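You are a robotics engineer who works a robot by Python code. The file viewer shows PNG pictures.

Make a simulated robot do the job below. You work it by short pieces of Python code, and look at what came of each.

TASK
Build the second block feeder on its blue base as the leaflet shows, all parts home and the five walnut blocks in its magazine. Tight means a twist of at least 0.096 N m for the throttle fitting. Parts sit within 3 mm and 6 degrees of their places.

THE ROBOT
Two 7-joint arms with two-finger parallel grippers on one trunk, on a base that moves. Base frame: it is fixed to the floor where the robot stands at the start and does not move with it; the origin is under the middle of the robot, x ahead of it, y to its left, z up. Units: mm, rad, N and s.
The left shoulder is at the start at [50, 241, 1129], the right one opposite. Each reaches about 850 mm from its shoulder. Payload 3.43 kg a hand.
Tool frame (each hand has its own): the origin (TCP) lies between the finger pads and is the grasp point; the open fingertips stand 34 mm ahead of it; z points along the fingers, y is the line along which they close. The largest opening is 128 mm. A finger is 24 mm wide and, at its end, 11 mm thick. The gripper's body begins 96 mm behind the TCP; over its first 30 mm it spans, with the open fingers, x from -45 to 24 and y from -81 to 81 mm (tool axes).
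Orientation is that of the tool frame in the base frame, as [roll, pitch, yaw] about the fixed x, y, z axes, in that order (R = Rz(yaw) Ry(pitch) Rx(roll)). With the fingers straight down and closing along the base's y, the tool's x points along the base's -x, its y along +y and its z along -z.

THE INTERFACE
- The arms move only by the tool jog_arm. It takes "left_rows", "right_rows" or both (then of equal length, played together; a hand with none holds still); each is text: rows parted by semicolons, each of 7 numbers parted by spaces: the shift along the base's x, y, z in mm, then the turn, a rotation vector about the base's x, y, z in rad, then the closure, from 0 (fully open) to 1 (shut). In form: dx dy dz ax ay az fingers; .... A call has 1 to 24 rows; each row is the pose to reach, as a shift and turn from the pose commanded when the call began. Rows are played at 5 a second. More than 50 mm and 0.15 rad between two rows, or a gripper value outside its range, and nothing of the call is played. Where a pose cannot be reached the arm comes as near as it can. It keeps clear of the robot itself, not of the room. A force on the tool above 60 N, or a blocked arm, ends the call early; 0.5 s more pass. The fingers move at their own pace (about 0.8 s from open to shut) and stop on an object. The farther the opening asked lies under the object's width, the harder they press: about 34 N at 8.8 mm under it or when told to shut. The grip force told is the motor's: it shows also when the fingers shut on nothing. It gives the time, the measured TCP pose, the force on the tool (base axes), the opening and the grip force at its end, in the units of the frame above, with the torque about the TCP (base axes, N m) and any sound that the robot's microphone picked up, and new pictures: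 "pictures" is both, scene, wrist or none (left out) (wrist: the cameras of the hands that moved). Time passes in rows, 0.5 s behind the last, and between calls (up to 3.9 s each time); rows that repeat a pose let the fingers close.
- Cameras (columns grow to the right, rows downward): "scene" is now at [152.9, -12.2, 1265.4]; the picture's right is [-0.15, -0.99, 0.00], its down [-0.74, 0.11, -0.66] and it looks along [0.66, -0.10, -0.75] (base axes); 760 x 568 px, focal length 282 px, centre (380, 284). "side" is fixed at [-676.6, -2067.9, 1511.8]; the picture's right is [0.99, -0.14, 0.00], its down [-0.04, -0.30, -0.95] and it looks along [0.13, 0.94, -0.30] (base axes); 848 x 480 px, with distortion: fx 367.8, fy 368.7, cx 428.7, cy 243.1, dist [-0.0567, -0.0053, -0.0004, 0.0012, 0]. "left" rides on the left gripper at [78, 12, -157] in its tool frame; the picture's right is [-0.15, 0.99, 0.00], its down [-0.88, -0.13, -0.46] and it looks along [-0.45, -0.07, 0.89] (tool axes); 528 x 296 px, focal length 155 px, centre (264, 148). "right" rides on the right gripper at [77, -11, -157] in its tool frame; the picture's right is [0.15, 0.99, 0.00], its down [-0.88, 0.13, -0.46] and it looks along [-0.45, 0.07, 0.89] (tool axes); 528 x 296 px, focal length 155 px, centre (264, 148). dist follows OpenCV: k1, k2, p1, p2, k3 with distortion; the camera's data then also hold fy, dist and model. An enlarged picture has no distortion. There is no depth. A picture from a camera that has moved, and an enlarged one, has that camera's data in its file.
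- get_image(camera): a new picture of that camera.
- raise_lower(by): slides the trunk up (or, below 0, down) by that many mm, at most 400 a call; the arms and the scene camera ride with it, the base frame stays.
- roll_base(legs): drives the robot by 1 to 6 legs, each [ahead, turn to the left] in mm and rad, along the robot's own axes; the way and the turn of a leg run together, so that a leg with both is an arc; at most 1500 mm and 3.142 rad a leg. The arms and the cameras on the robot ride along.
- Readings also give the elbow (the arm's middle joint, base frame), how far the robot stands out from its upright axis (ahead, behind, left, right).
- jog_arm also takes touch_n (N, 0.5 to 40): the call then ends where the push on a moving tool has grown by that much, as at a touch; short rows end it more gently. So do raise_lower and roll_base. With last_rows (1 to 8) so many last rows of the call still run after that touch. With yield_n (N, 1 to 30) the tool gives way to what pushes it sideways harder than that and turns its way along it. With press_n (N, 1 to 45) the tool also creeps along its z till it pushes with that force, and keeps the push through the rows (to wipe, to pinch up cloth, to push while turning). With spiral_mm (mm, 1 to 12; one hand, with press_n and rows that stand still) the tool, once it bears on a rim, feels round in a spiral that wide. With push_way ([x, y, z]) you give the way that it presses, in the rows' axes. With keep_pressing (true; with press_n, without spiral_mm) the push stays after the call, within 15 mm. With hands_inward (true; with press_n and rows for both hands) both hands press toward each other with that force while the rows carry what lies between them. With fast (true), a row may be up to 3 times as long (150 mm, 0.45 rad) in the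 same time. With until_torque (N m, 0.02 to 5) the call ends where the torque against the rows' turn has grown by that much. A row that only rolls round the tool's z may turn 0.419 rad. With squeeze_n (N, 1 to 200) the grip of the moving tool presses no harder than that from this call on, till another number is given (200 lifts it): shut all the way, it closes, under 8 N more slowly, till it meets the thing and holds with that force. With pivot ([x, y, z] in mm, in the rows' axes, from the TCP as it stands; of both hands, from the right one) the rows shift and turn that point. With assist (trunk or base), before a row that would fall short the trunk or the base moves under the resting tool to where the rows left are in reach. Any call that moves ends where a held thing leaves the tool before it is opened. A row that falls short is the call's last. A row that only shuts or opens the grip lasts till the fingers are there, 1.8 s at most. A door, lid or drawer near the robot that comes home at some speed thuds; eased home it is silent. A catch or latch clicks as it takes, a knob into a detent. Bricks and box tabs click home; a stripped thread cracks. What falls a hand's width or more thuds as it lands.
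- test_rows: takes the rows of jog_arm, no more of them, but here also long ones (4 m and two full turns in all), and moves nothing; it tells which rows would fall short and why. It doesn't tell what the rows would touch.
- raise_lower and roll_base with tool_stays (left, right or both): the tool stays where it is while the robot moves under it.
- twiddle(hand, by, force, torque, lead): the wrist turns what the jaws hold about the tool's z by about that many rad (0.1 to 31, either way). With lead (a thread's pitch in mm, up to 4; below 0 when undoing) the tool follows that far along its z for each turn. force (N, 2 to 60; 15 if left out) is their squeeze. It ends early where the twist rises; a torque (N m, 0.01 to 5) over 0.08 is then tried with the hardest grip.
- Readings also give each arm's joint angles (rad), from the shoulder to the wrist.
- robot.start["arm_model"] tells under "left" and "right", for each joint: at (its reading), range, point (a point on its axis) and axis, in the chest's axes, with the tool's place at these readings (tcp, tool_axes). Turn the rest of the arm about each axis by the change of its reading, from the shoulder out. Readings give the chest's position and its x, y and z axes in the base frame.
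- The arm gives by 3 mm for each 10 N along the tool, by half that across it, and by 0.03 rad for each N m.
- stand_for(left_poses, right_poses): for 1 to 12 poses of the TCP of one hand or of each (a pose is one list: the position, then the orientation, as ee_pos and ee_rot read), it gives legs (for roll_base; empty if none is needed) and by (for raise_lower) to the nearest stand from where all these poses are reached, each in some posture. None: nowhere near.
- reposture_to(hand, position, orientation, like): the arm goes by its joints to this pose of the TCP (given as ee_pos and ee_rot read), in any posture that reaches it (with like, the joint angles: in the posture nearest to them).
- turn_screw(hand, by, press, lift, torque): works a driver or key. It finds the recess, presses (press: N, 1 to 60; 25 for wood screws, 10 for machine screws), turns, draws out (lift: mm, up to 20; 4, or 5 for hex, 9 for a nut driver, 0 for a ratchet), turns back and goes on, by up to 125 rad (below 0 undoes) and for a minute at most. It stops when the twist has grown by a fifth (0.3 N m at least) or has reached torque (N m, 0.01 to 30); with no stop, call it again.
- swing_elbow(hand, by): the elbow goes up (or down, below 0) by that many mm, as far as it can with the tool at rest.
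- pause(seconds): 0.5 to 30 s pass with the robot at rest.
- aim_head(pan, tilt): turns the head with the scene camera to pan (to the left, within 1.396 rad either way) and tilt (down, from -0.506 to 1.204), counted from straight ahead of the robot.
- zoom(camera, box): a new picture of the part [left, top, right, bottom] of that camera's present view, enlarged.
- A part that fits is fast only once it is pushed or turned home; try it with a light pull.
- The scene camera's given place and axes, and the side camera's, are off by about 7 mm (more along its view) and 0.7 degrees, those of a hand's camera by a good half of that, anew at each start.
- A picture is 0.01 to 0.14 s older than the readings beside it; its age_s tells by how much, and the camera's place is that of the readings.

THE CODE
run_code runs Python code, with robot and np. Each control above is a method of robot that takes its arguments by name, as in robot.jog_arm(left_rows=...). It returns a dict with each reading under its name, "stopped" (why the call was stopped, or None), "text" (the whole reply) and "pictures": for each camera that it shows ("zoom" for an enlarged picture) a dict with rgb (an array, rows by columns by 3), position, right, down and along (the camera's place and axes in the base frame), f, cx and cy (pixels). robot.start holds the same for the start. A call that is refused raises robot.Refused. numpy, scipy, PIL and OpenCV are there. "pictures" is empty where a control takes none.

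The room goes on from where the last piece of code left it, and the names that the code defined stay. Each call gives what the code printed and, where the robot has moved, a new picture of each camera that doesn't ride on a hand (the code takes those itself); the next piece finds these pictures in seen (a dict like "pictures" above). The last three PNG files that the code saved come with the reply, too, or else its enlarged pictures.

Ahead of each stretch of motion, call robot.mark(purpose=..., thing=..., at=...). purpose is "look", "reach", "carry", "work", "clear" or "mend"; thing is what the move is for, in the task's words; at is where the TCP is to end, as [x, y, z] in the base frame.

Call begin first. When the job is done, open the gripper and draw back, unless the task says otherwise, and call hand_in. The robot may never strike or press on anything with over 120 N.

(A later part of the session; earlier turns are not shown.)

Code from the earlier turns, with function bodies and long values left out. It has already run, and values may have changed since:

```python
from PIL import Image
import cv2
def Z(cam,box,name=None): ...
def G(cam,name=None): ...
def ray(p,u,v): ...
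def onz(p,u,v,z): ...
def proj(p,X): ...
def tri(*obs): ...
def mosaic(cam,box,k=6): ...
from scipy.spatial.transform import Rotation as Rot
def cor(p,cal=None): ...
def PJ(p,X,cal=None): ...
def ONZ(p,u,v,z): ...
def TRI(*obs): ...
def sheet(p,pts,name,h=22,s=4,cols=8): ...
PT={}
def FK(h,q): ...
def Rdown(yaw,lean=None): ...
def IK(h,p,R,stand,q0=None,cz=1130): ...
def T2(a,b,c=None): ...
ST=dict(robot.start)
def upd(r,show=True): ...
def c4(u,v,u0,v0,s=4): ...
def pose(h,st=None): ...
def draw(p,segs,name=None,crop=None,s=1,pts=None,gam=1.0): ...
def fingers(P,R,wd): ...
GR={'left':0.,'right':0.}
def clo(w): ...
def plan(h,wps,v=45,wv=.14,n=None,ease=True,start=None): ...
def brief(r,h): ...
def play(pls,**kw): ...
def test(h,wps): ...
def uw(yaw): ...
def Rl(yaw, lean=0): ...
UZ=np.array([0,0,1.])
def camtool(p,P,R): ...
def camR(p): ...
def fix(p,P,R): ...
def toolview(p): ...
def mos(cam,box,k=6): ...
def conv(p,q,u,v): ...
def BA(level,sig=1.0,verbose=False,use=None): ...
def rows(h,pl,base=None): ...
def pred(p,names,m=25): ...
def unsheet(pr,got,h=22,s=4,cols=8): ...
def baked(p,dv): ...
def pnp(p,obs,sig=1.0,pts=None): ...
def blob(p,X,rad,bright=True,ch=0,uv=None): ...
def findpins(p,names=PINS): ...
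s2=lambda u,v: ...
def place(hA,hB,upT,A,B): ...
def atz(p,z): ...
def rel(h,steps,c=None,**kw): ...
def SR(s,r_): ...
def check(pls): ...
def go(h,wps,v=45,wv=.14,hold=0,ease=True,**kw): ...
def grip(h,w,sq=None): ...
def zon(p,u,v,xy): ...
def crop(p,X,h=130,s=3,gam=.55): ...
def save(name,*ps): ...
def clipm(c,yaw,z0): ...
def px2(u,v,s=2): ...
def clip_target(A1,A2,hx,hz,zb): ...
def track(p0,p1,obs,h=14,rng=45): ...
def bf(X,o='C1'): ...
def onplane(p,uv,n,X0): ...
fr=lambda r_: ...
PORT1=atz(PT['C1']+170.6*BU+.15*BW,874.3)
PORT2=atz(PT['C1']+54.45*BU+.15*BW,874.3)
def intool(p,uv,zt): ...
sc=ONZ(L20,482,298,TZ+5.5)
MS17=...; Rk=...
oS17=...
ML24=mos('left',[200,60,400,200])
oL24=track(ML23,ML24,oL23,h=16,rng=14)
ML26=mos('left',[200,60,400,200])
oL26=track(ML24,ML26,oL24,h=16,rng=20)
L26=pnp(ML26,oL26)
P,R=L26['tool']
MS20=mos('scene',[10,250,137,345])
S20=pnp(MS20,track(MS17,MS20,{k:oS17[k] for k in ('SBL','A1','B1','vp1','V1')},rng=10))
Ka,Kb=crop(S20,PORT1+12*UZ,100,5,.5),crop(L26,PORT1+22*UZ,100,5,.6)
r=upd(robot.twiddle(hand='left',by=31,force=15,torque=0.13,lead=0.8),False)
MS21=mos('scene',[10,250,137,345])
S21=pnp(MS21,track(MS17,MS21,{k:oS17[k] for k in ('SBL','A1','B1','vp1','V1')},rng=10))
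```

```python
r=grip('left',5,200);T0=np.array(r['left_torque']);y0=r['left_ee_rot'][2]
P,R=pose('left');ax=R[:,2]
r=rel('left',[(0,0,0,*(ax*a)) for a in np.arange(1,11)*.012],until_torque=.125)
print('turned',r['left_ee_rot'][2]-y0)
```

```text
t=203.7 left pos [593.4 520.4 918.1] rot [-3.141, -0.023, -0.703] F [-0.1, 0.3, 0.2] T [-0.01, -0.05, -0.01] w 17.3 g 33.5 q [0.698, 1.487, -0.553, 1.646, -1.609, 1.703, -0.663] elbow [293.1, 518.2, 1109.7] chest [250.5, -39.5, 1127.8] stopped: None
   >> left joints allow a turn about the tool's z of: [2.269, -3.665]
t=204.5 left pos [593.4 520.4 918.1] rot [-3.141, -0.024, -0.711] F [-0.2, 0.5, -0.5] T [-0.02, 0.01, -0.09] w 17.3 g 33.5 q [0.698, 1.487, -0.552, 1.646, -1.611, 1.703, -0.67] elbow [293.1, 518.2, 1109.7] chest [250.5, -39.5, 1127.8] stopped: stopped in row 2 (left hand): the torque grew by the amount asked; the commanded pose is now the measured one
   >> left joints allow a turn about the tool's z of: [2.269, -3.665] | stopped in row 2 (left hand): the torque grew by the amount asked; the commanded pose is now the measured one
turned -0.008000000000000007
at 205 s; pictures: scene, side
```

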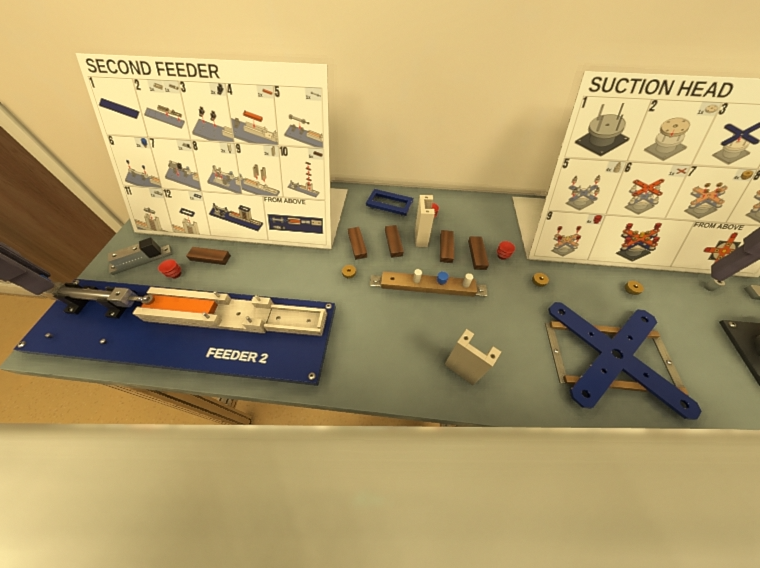

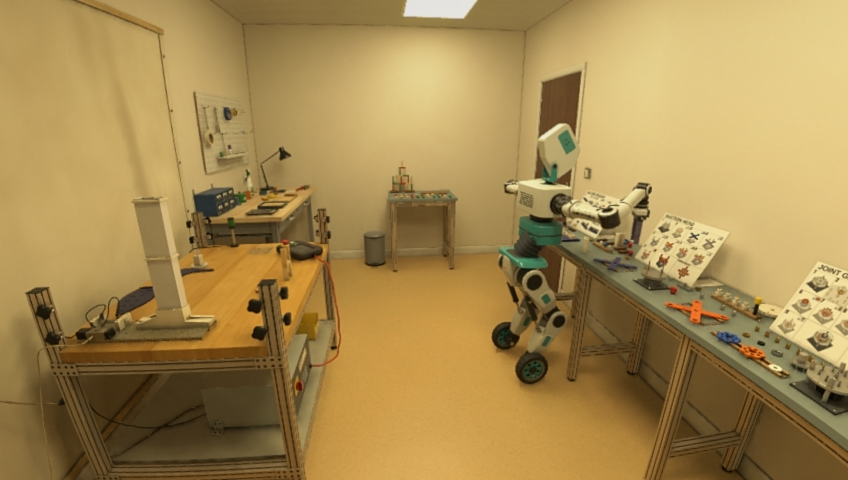

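```python
P,R=pose('left')
robot.mark(purpose='clear',thing='first throttle fitting (step 6)',at=(P+30*UZ).tolist())
r=grip('left',29)
Pk=atz(PT['k2'],844+34)
robot.mark(purpose='reach',thing='second throttle fitting (step 6)',at=Pk.tolist())
r=go('left',[(P+[0,0,30],R),([615,430,962],Rl(2.8)),([640,290,965],Rl(3.25))])
MS22=mos('scene',[10,250,137,345]);S22=pnp(MS22,track(MS17,MS22,{k:oS17[k] for k in ('SBL','A1','B1','V1')},rng=10));save('a.png',crop(S22,PORT1+12*UZ,100,5,.5))
```

```text
t=205.3 left pos [593.4 520.4 918. ] rot [-3.141, -0.024, -0.711] F [-0.5, -0.2, -0.5] T [0.01, -0.02, 0.0] w 28.6 g 0.1 q [0.698, 1.487, -0.552, 1.646, -1.611, 1.703, -0.67] elbow [293.1, 518.2, 1109.7] chest [250.5, -39.5, 1127.8] stopped: None
   >> left joints allow a turn about the tool's z of: [2.269, -3.665]
t=207.4 left pos [638.3 288.6 965. ] rot [-3.138, 0.002, 0.113] F [0.1, 0.0, 0.4] T [0.02, 0.02, -0.02] w 28.6 g 0.2 q [1.442, 1.061, -1.15, 1.946, -1.517, 1.887, 0.911] elbow [424.7, 479.6, 1109.5] chest [250.6, -39.1, 1122.6] stopped: None
   >> left joints allow a turn about the tool's z of: [3.84, -2.094]
   err [-1.7 -1.4  0. ] [3.35 2.38 4.59] rows 8
pnp scene dv [ 0.96  0.21 -0.  ] [-0.33  0.03  0.63] res {'SBL': [-0.9, -1.0], 'A1': [2.1, 1.5], 'B1': [1.3, 1.0], 'V1': [-2.0, -1.4]}
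at 207 s; pictures: scene, side, a.png
```

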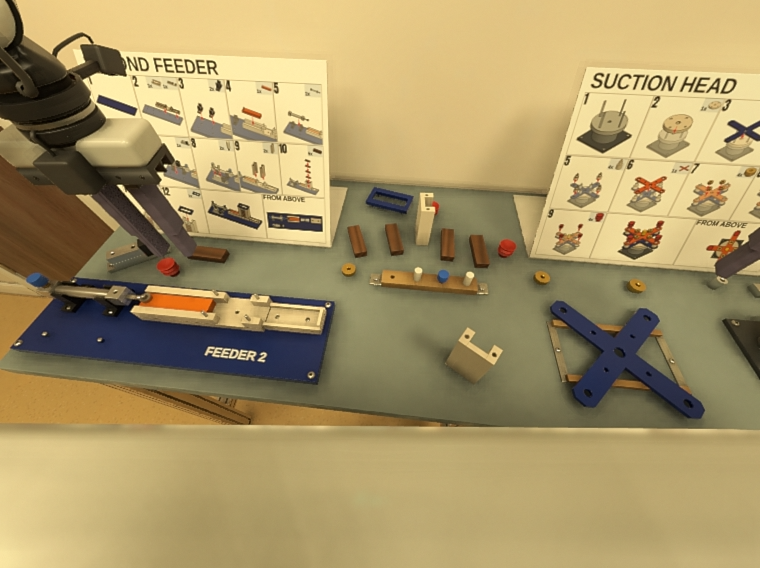

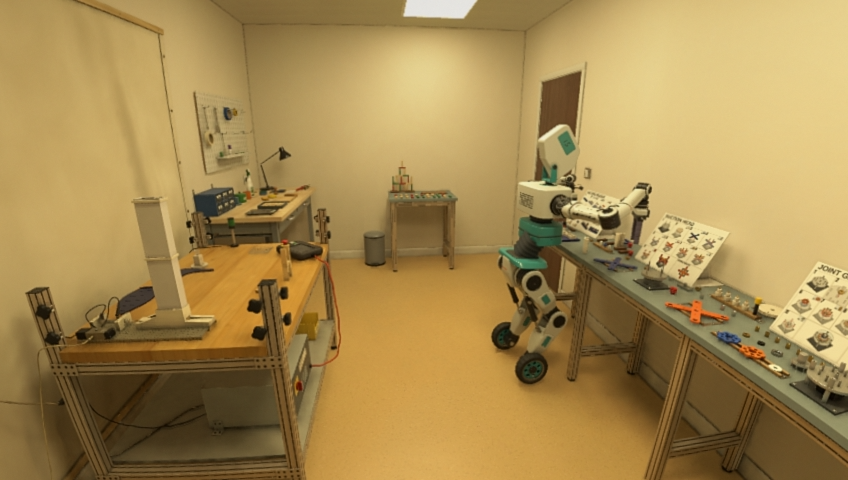

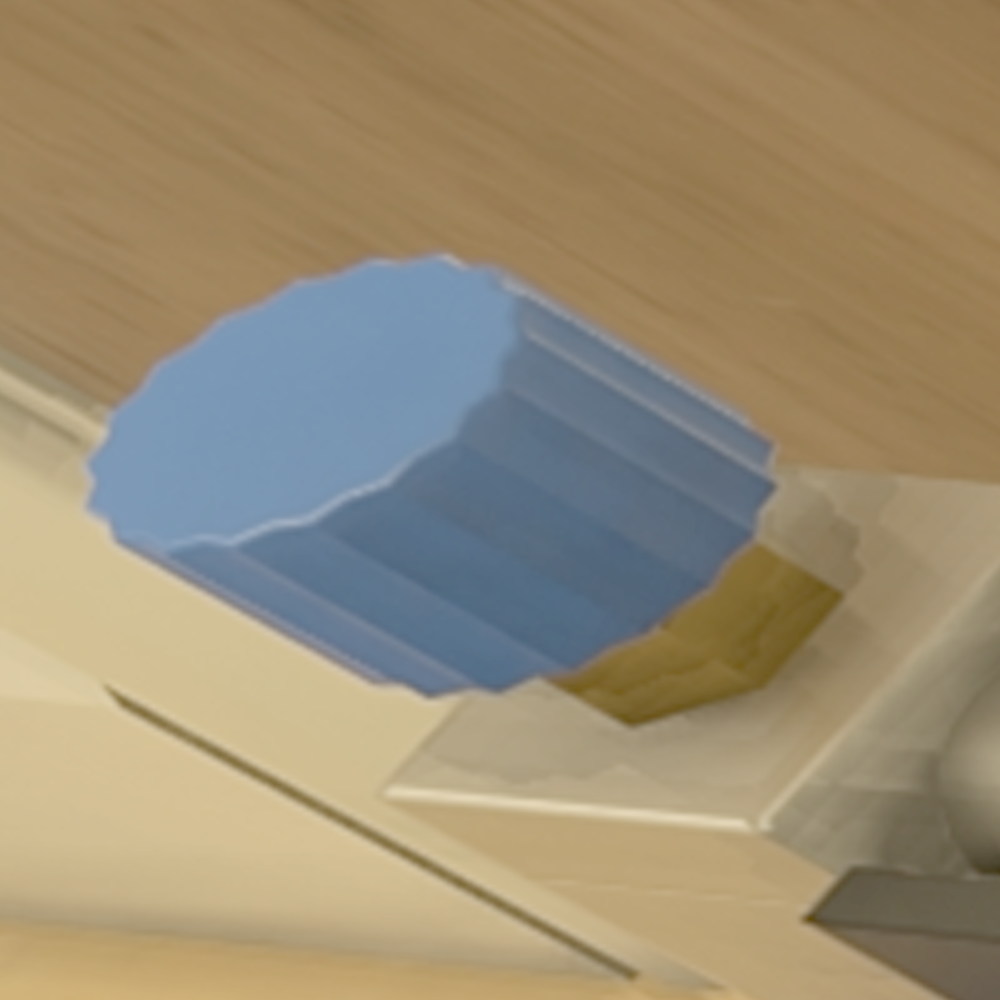

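```python
print('knob top',zon(crop(S22,PORT1+12*UZ,100,5,.5),305,402,PORT1)-PORT1)
r=go('left',[([680,-50,950],Rl(4.0)),(Pk+[0,4,42],Rl(4.1)),(Pk+26*UZ,Rl(4.1))])
ML27=mos('left',[190,50,370,180]);P,R=pose('left')
draw(ML27,fingers(P,R,ST['left_width']),'a.png',pts=[PT[k] for k in ('k2','w1','w2','nut')]+[sc],gam=.8);
```

```text
knob top [-0.44  0.16 21.72]
t=210.1 left pos [ 689.8 -117.3  903.3] rot [3.139, -0.004, 0.957] F [-0.9, 0.0, -0.9] T [0.02, 0.0, -0.01] w 28.6 g 0.0 q [1.599, -0.143, -1.541, 1.236, -1.557, 1.604, 2.253] elbow [585.9, 164.6, 1130.0] chest [250.8, -39.4, 1121.2] stopped: None
   >> left joints allow a turn about the tool's z of: [5.236, -0.698]
   err [ 1.31  0.03 -0.7 ] [ 1.78 -4.42 -1.41] rows 11
at 210 s; pictures: scene, side, a.png
```

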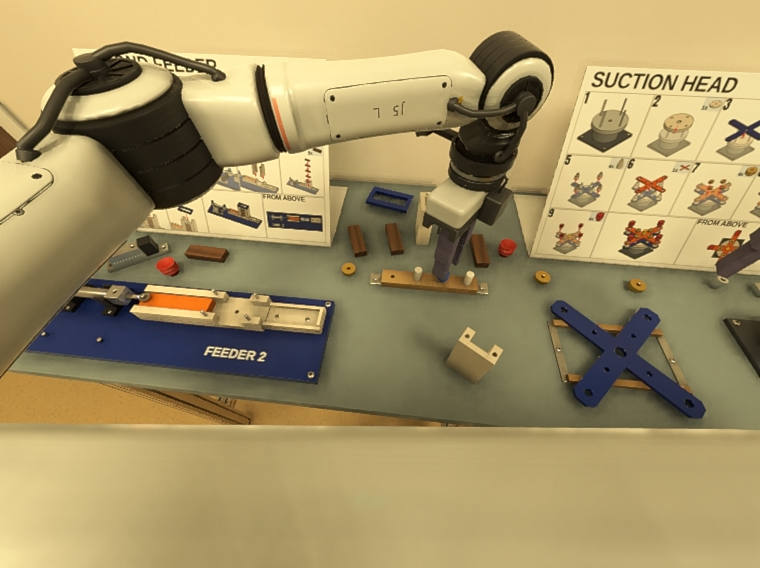

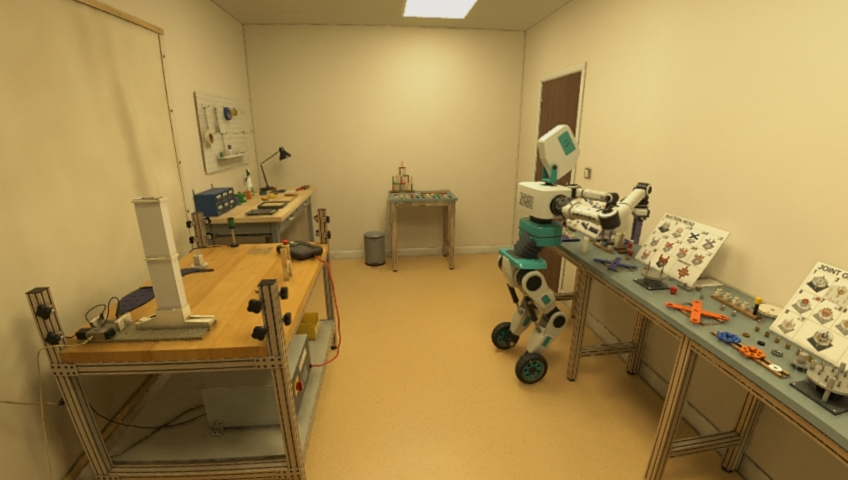

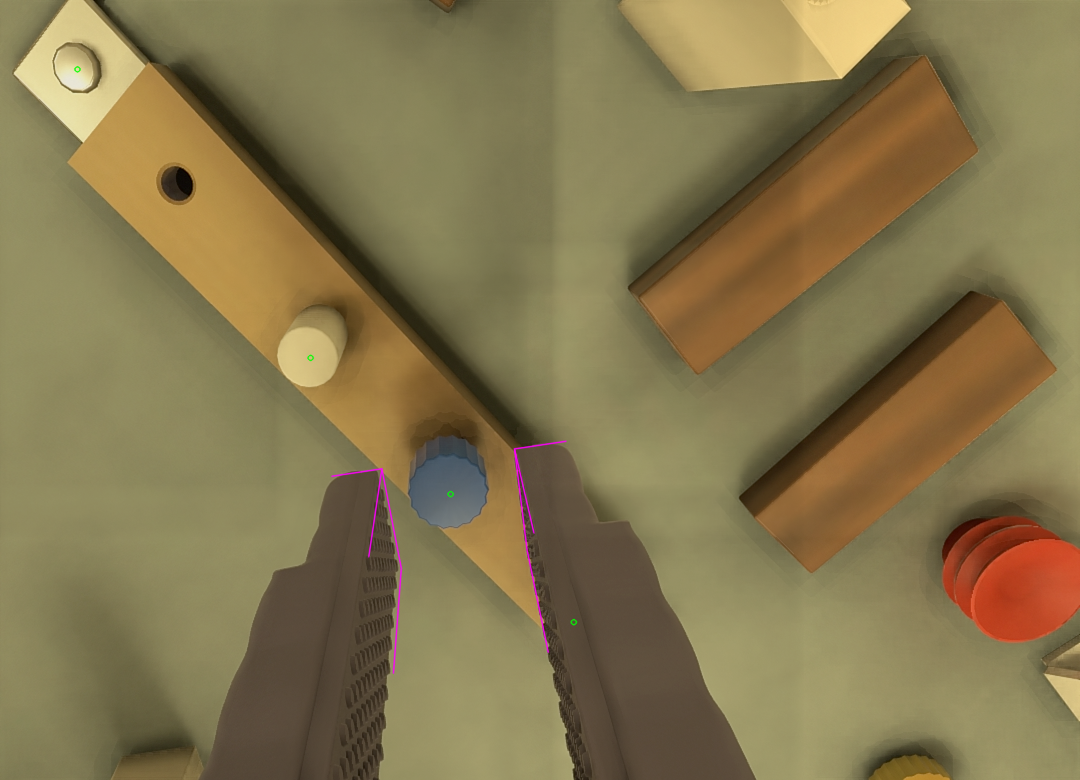

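```python
PT['rs1']=sc
L27=pnp(ML27,dict(rs1=(76,67),w1=(309,355),k2=(448,491.5)))
P,R=L27['tool'];Pk=atz(PT['k2'],844+34)+R@[0,.1,0];o=Pk-P;print(o)
dr=Rot.from_matrix(Rl(4.1)@R.T).as_rotvec()
r=rel('left',[(*(o*t),*dr) for t in (.25,.6,.88,1)])
r=grip('left',6,22)
if 16<ST['left_width']<20.5:
    P,R=pose('left');Rk=Rl(4.1);Pp=PORT2+UZ*(7+49.5)
    robot.mark(purpose='carry',thing='second throttle fitting (step 6)',at=(Pp-8*UZ).tolist())
    r=go('left',[(P+[0,0,24],R),([675,-60,950],Rk),([610,330,958],Rk),(Pp+[1,-6,10],Rk),(Pp,Rk)])
    ML28=mos('left',[170,40,380,190]);MS23=mos('scene',[35,255,175,360])
    Image.fromarray((255*(ML28['rgb']/255.)**.7).astype(np.uint8)).save('a.png');Image.fromarray(cv2.resize((255*(MS23['rgb']/255.)**.65).astype(np.uint8),None,fx=1.8,fy=1.8,interpolation=cv2.INTER_CUBIC)).save('b.png')
```

```text
pnp left dv [ 0.32  0.5  -0.29] [-0.15  0.2  -0.22] res {'rs1': [-0.1, -0.0], 'w1': [-0.4, 0.2], 'k2': [0.6, -0.1]}
[ -1.24  -0.06 -25.82]
t=211.2 left pos [ 689.2 -117.4  878.1] rot [3.139, -0.004, 0.955] F [0.1, 0.1, -0.1] T [-0.02, 0.01, -0.01] w 28.6 g 0.0 q [1.559, -0.138, -1.574, 1.248, -1.585, 1.566, 2.258] elbow [588.3, 170.9, 1117.3] chest [250.8, -39.4, 1121.2] stopped: None
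   >> left joints allow a turn about the tool's z of: [5.236, -0.698]
t=212.3 left pos [ 689.2 -117.2  878. ] rot [3.135, 0.001, 0.963] F [-0.1, 0.0, 0.6] T [-0.02, -0.01, -0.03] w 17.6 g 20.4 q [1.557, -0.133, -1.573, 1.255, -1.587, 1.56, 2.267] elbow [588.0, 167.6, 1120.7] chest [250.8, -39.5, 1121.2] stopped: None
   >> left joints allow a turn about the tool's z of: [5.236, -0.698]
t=215.8 left pos [595.4 405.8 931. ] rot [-3.137, 0.0, 0.955] F [-0.4, 0.4, 0.5] T [0.01, 0.03, 0.03] w 17.6 g 20.2 q [1.52, 1.433, -1.365, 1.953, -1.518, 1.723, 1.396] elbow [318.3, 511.4, 1122.4] chest [250.8, -39.5, 1121.2] stopped: None
   >> left joints allow a turn about the tool's z of: [4.363, -1.571]
   err [2.78 1.69 0.2 ] [ 2.65  3.75 -3.41] rows 15
at 216 s; pictures: scene, side, a.png, b.png
```

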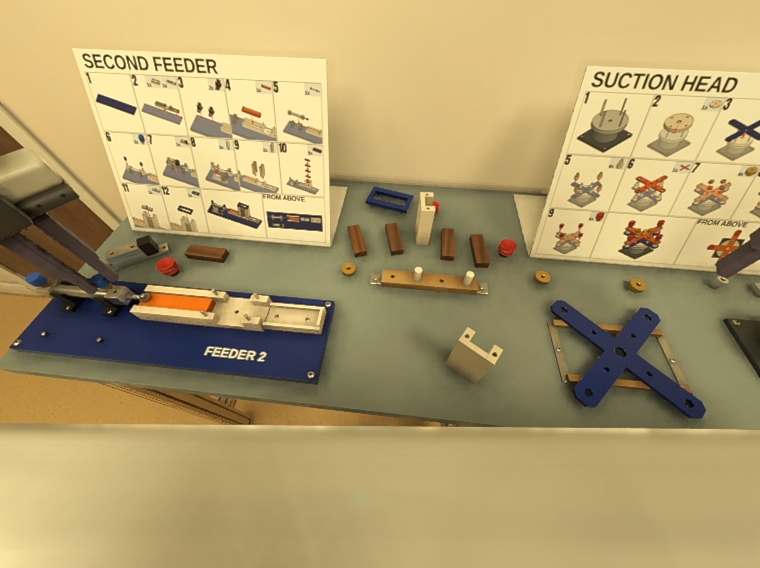

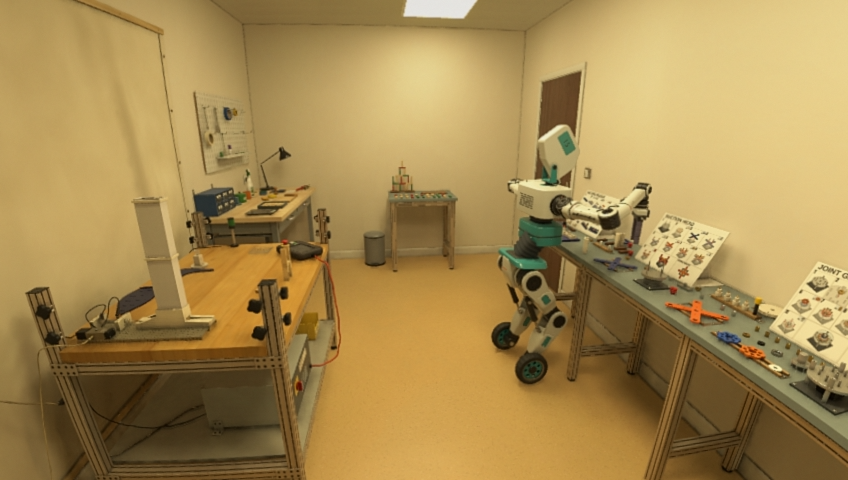

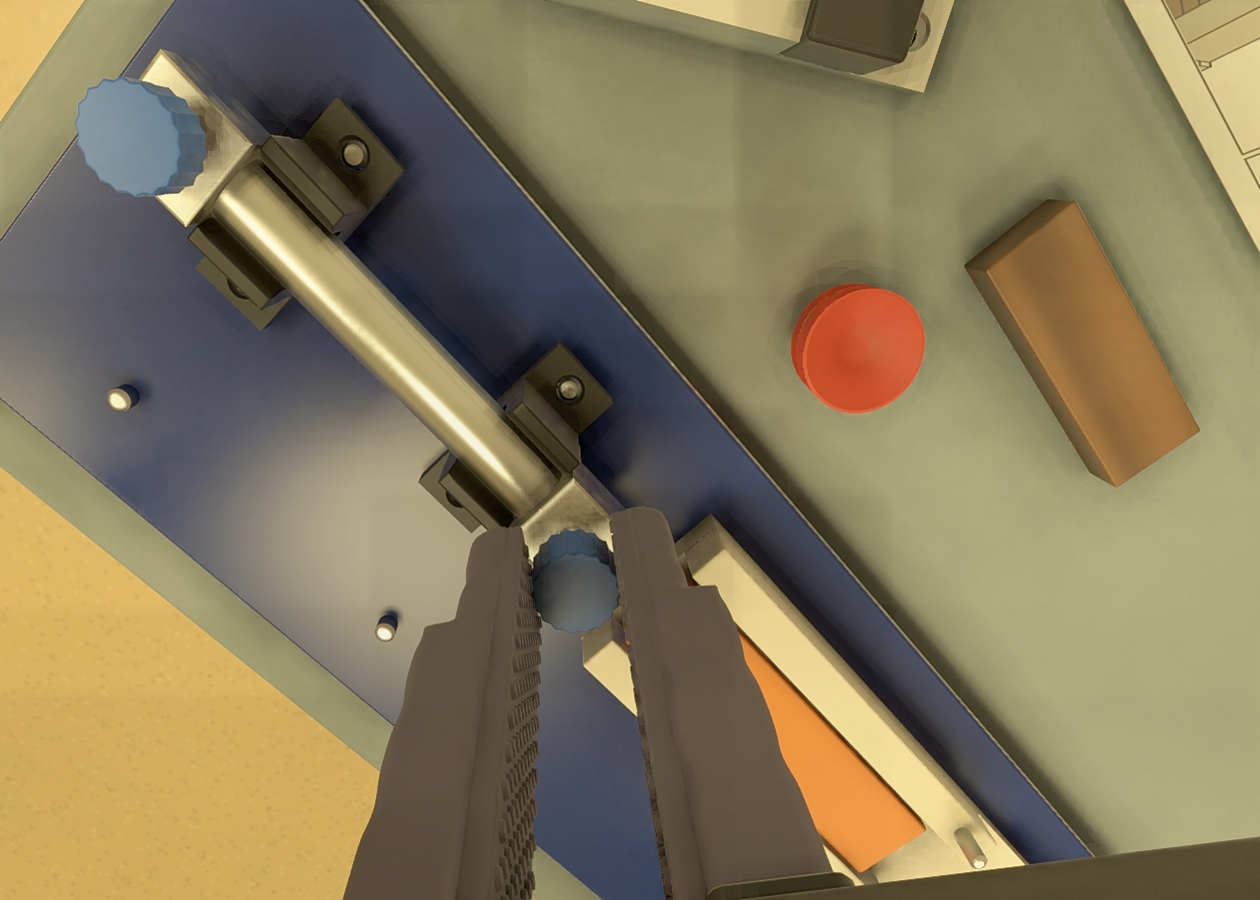

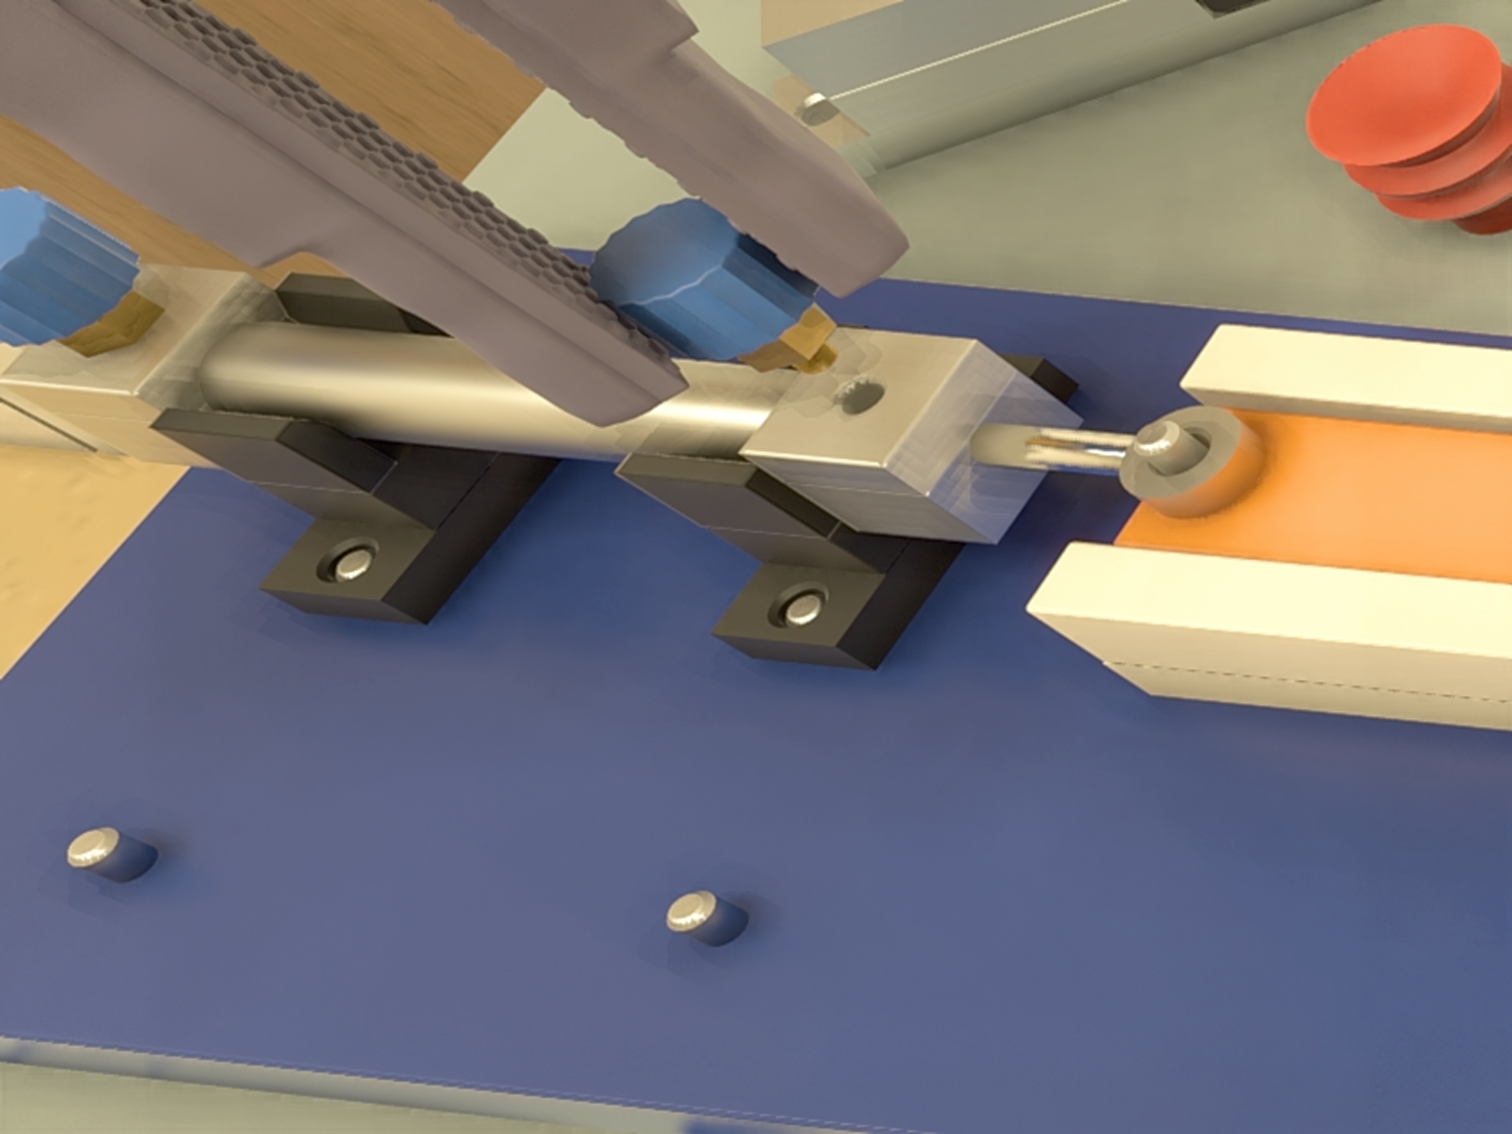

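```python
import inspect
print({k:np.round(v,1).tolist() for k,v in PT.items()})
print(pose('left'))
```

```text
{'A1': [573.9, 499.3, 841.7], 'A2': [614.0, 498.6, 841.6], 'B1': [572.6, 426.2, 841.6], 'B2': [612.6, 425.5, 841.6], 'C1': [591.5, 349.7, 841.6], 'C2': [589.3, 217.0, 841.6], 'SBL': [628.8, 538.1, 838.6], 'SBR': [620.8, 75.1, 838.6], 'SFL': [510.6, 540.1, 838.6], 'SFR': [502.7, 77.1, 838.6], 'T1': [588.1, 150.8, 841.7], 'T2': [587.3, 100.7, 841.6], 'V1': [527.0, 504.7, 841.7], 'V2': [525.4, 412.4, 841.7], 'br1': [517.4, 15.0, 827.0], 'br2': [510.1, -52.3, 826.9], 'ch1': [631.0, 1.9, 829.4], 'ch2': [619.2, -130.1, 829.4], 'col1a': [549.8, -131.9, 909.2], 'col1b': [528.1, -163.8, 909.2], 'cy1': [661.5, 237.7, 841.9], 'cy2': [659.6, 121.5, 841.9], 'eye': [658.9, 78.0, 833.7], 'k1': [689.7, -29.4, 856.8], 'k2': [688.5, -117.3, 856.7], 'nut': [701.9, 52.9, 834.3], 'vh1': [673.5, 502.9, 828.0], 'vp1': [683.8, 487.7, 852.0], 'vp2': [702.9, 459.5, 852.0], 'w1': [689.4, -73.3, 860.2], 'w2': [687.9, -161.4, 860.2], 'd1': [927.1, -994.2, 842.8], 'd3': [873.9, -968.2, 842.8], 'dc': [887.2, -1007.6, 842.8], 'ds': [889.2, -946.3, 824.9], 'fk': [724.0, -712.5, 848.3], 'fs': [547.1, -698.4, 832.0], 'nut2': [769.2, -744.0, 834.4], 'os': [570.0, -857.3, 826.4], 'ox': [635.5, -876.9, 837.0], 'rs': [786.3, -804.3, 827.3], 'sp1': [716.3, -820.4, 840.4], 'sp2': [714.6, -930.2, 840.4], 'th1': [893.7, -781.6, 828.3], 'th2': [910.9, -828.5, 828.3], 'fr_out': [934.7, -835.5, 836.5], 'nl_bot': [866.7, -765.1, 820.8], 'nl_top': [866.5, -765.3, 836.5], 'nr_bot': [897.5, -849.2, 820.8], 'nr_top': [897.6, -849.1, 836.5], 'stop_fo': [899.0, -753.2, 842.2], 'stop_no': [871.5, -763.4, 842.1], 'Fb': [517.4, 244.8, 834.7], 'Ft': [531.3, 244.4, 835.4], '2b': [516.8, 150.8, 834.7], 'C2h': [590.0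, 216.8, 860.6], 'qf': [610.4, 250.6, 889.7], 'qf2': [608.9, 182.4, 889.8], 'qn': [571.9, 251.3, 890.1], 'qn2': [570.1, 183.3, 890.4], 'rs1': [690.3, 1.8, 825.0]}
(array([595.4, 405.8, 931. ]), array([[ 0.58,  0.82, -0.  ],
       [ 0.82, -0.58,  0.  ],
       [-0.  , -0.  , -1.  ]]))
at 216 s; pictures: none, as the robot has not moved
```

```python
L=pnp(ML28,dict(V1=(120,398),V2=(386,630),A2=(353,153),B2=(569,388)))
S=pnp(MS23,{k:px2(*v,1.8) for k,v in dict(V1=(93,848),V2=(692,912),A1=(352,564),B1=(803,609)).items()})
Kn=TRI((L,576,594),(S,*px2(668,251,1.8)));print(Kn)
print('tool',L['tool'] if 'tool' in L else None)
print('port2',ONZ(S,*px2(859,395,1.8),874.3),PORT2)
print('knob1',ONZ(L,129,136,896),PORT1)
print('tip',zon(S,*px2(820,358,1.8),np.array(Kn[0] if isinstance(Kn,tuple) else Kn)[:2]))
save('a.png',draw(L,[],s=1,pts=[PORT2,PORT1+[0,0,21.7]],gam=.7))
save('b.png',draw(S,[],s=1.8,pts=[PORT2,PORT1+[0,0,21.7]],gam=.7))
```

```text
pnp left dv [-0.23  1.41 -0.16] [-0.94 -0.56  0.13] res {'V1': [-0.5, 0.3], 'V2': [-0.4, 0.6], 'A2': [1.5, 0.1], 'B2': [-0.5, -0.7]}
pnp scene dv [ 0.12 -0.13  0.18] [-1.24  0.82  0.93] res {'V1': [-2.1, -0.9], 'V2': [-1.4, -1.3], 'A1': [2.3, 1.2], 'B1': [1.6, 1.2]}
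(array([593.55, 404.2 , 908.57]), [0.2, 0.2])
tool (array([594.19, 405.27, 931.73]), array([[ 0.58,  0.82, -0.  ],
       [ 0.82, -0.58,  0.  ],
       [ 0.  , -0.  , -1.  ]]))
port2 [592.42 403.9  874.3 ] [592.62 404.11 874.3 ]
knob1 [594.28 520.71 896.  ] [594.64 520.24 874.3 ]
tip [593.65 404.16 882.17]
at 216 s; pictures: a.png, b.png
```

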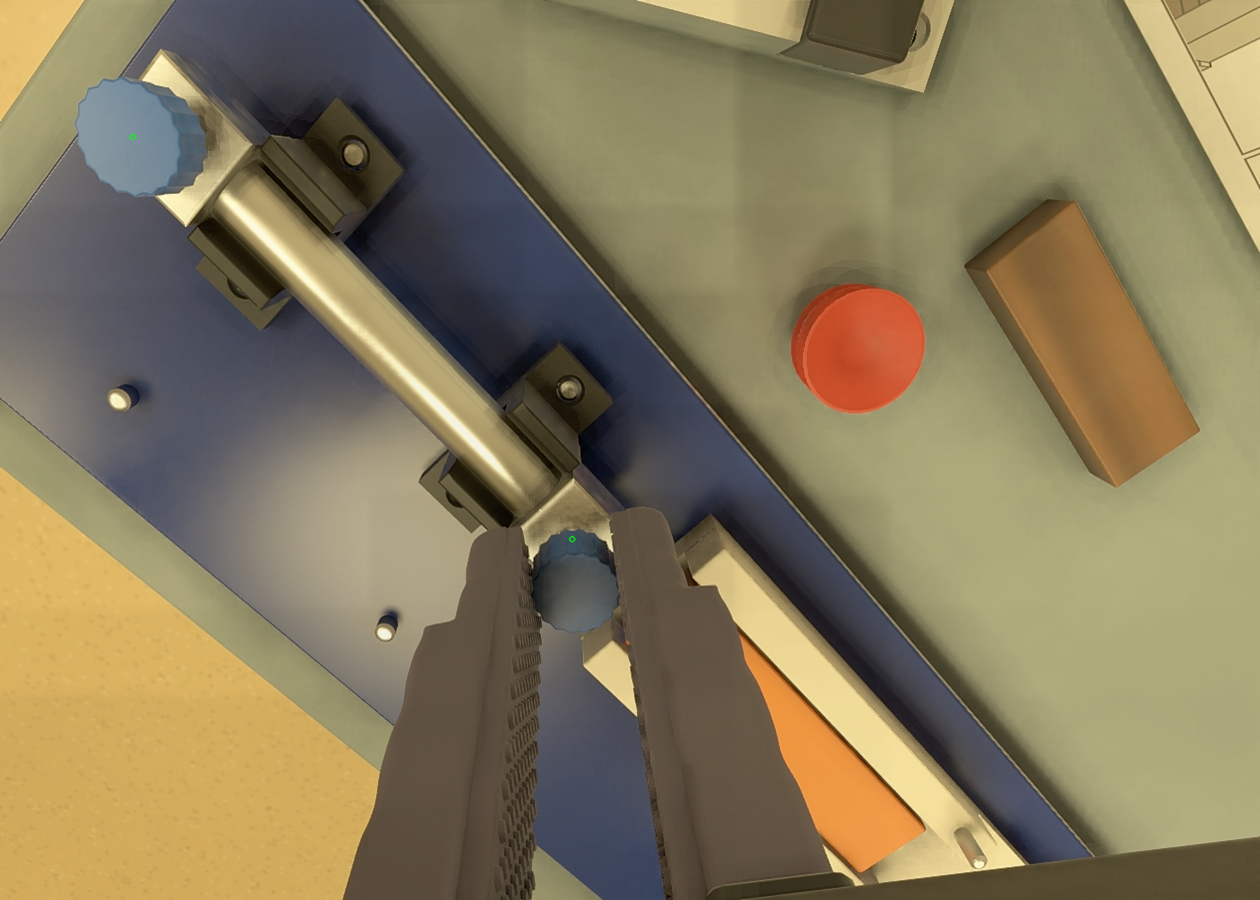

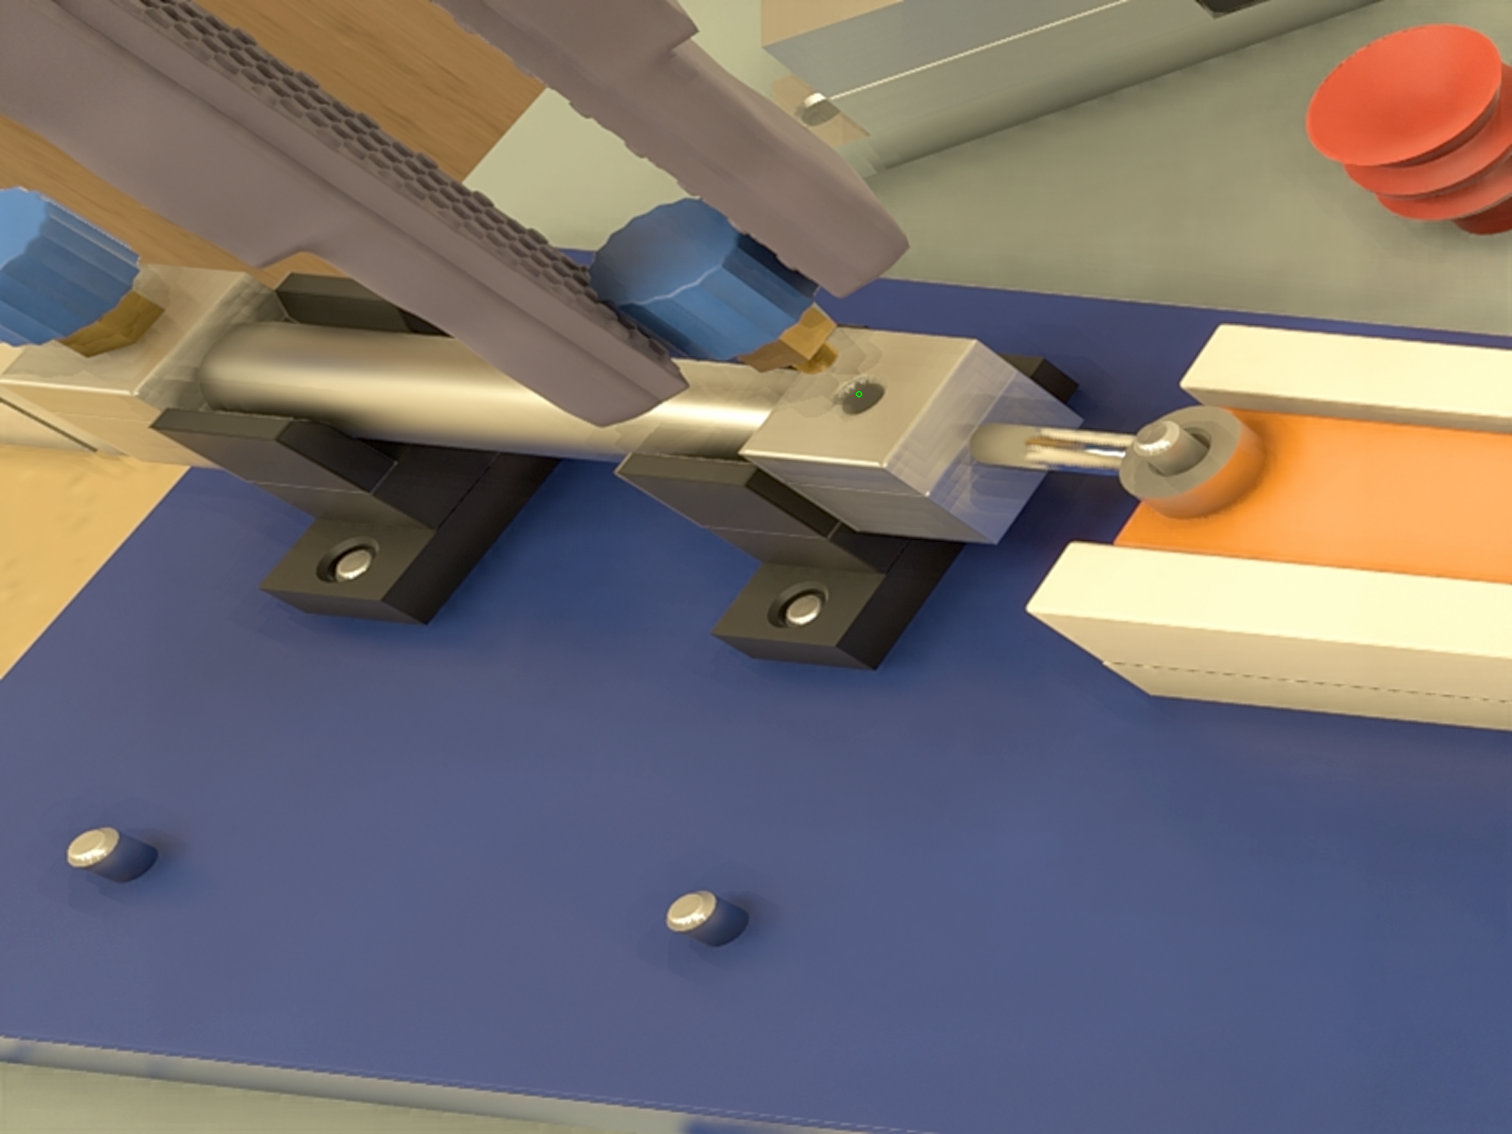

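```python
P,R=L['tool'];hk=R.T@(Kn[0]-P);print(hk)
robot.mark(purpose='carry',thing='second throttle fitting',at=[593.2,405.1,922])
r=rel('left',[(-1.1,-.2,-3),(-1.1,-.2,-6),(-1.1,-.2,-8),(-1.1,-.2,-9.5),(-1.1,-.2,-11)],touch_n=3)
print(r['text'])
print(MS23.keys())
```

```text
[-1.24  0.19 23.16]
t=217.5 left pos [592.7 403.5 922.7] rot [3.141, 0.0, 0.953] F [2.4, -2.6, -0.3] T [0.02, 0.03, 0.01] w 17.6 g 19.7 q [1.499, 1.445, -1.372, 1.967, -1.529, 1.691, 1.395] elbow [312.2, 515.6, 1122.1] chest [251.1, -39.7, 1121.2] stopped: stopped in row 5 (left hand): the force on the tool changed by as much as was asked; the commanded pose now lies on the row's line, as far along as the tool got
   >> left joints allow a turn about the tool's z of: [4.363, -1.571] | stopped in row 5 (left hand): the force on the tool changed by as much as was asked; the commanded pose now lies on the row's line, as far along as the tool got
clock: 217.5
left_ee_pos: [592.7, 403.5, 922.7]
left_ee_rot: [3.141, 0.0, 0.953]
left_contact_force: [2.4, -2.6, -0.3]
left_torque: [0.02, 0.03, 0.01]
left_width: 17.6
left_grip_force: 19.7
left_joint angles: [1.499, 1.445, -1.372, 1.967, -1.529, 1.691, 1.395]
left_elbow: [312.2, 515.6, 1122.1]
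right_ee_pos: [614.0, -460.9, 1010.3]
right_ee_rot: [-3.136, -0.003, 2.663]
right_contact_force: [0.2, -0.4, 0.0]
right_torque: [-0.01, -0.02, 0.0]
right_width: 69.9
right_grip_force: 0.1
right_joint angles: [2.232, 1.562, -1.81, 1.977, -1.391, 1.962, -2.133]
right_elbow: [367.4, -584.0, 1129.3]
left joints allow a turn about the tool's z of: [4.363, -1.571]
trunk travel left (down, up): [-292.0, 109.0]
robot x, y, heading: [252.1, -40.8, 0.083]
stands out: [458.0, 280.0, 607.0, 609.0]
chest position: [251.1, -39.7, 1121.2]
chest axes: [[0.9967, 0.0817, -0.0003], [-0.0817, 0.9967, 0.0003], [0.0003, -0.0003, 1.0]]
head pan, tilt: [0.002, 0.977]
stopped in row 5 (left hand): the force on the tool changed by as much as was asked; the commanded pose now lies on the row's line, as far along as the tool got
dict_keys(['position', 'right', 'down', 'along', 'f', 'cx', 'cy', 'cam', 'rgb'])
at 217 s; pictures: scene, side
```

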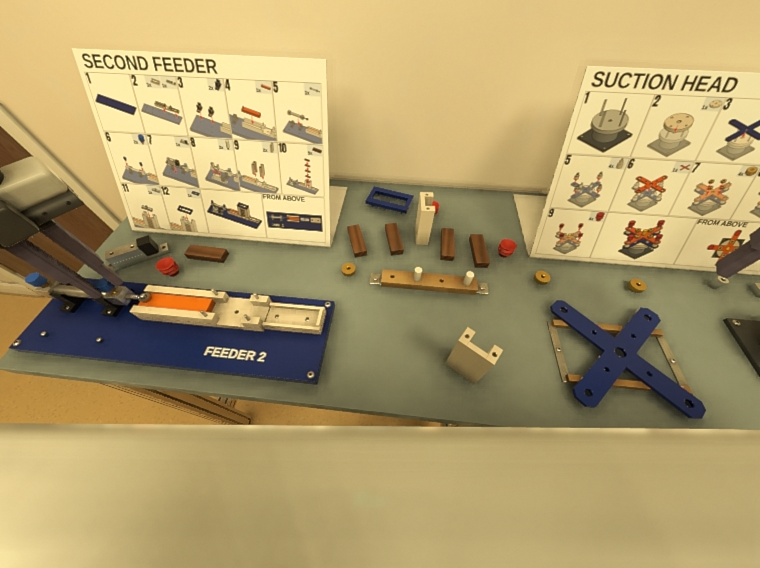

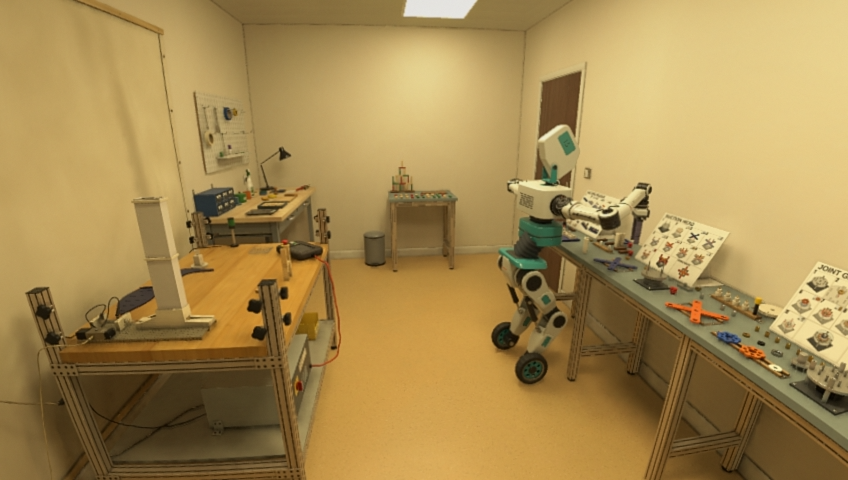

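```python
def boxaround(cam,X,hw,hh):
    p=G(cam);p['cam']=cam
    u,v=PJ(p,X);return [int(u-hw),int(v-hh),int(u+hw),int(v+hh)]
bs=boxaround('scene',[570,440,860],70,52);print(bs)
MS24=mos('scene',bs)
ML29=mos('left',[160,40,370,190])
save('a.png',draw(ML29,[],gam=.7));save('b.png',draw(MS24,[],s=1.8,gam=.7))
```

```text
[20, 254, 160, 358]
at 217 s; pictures: a.png, b.png
```

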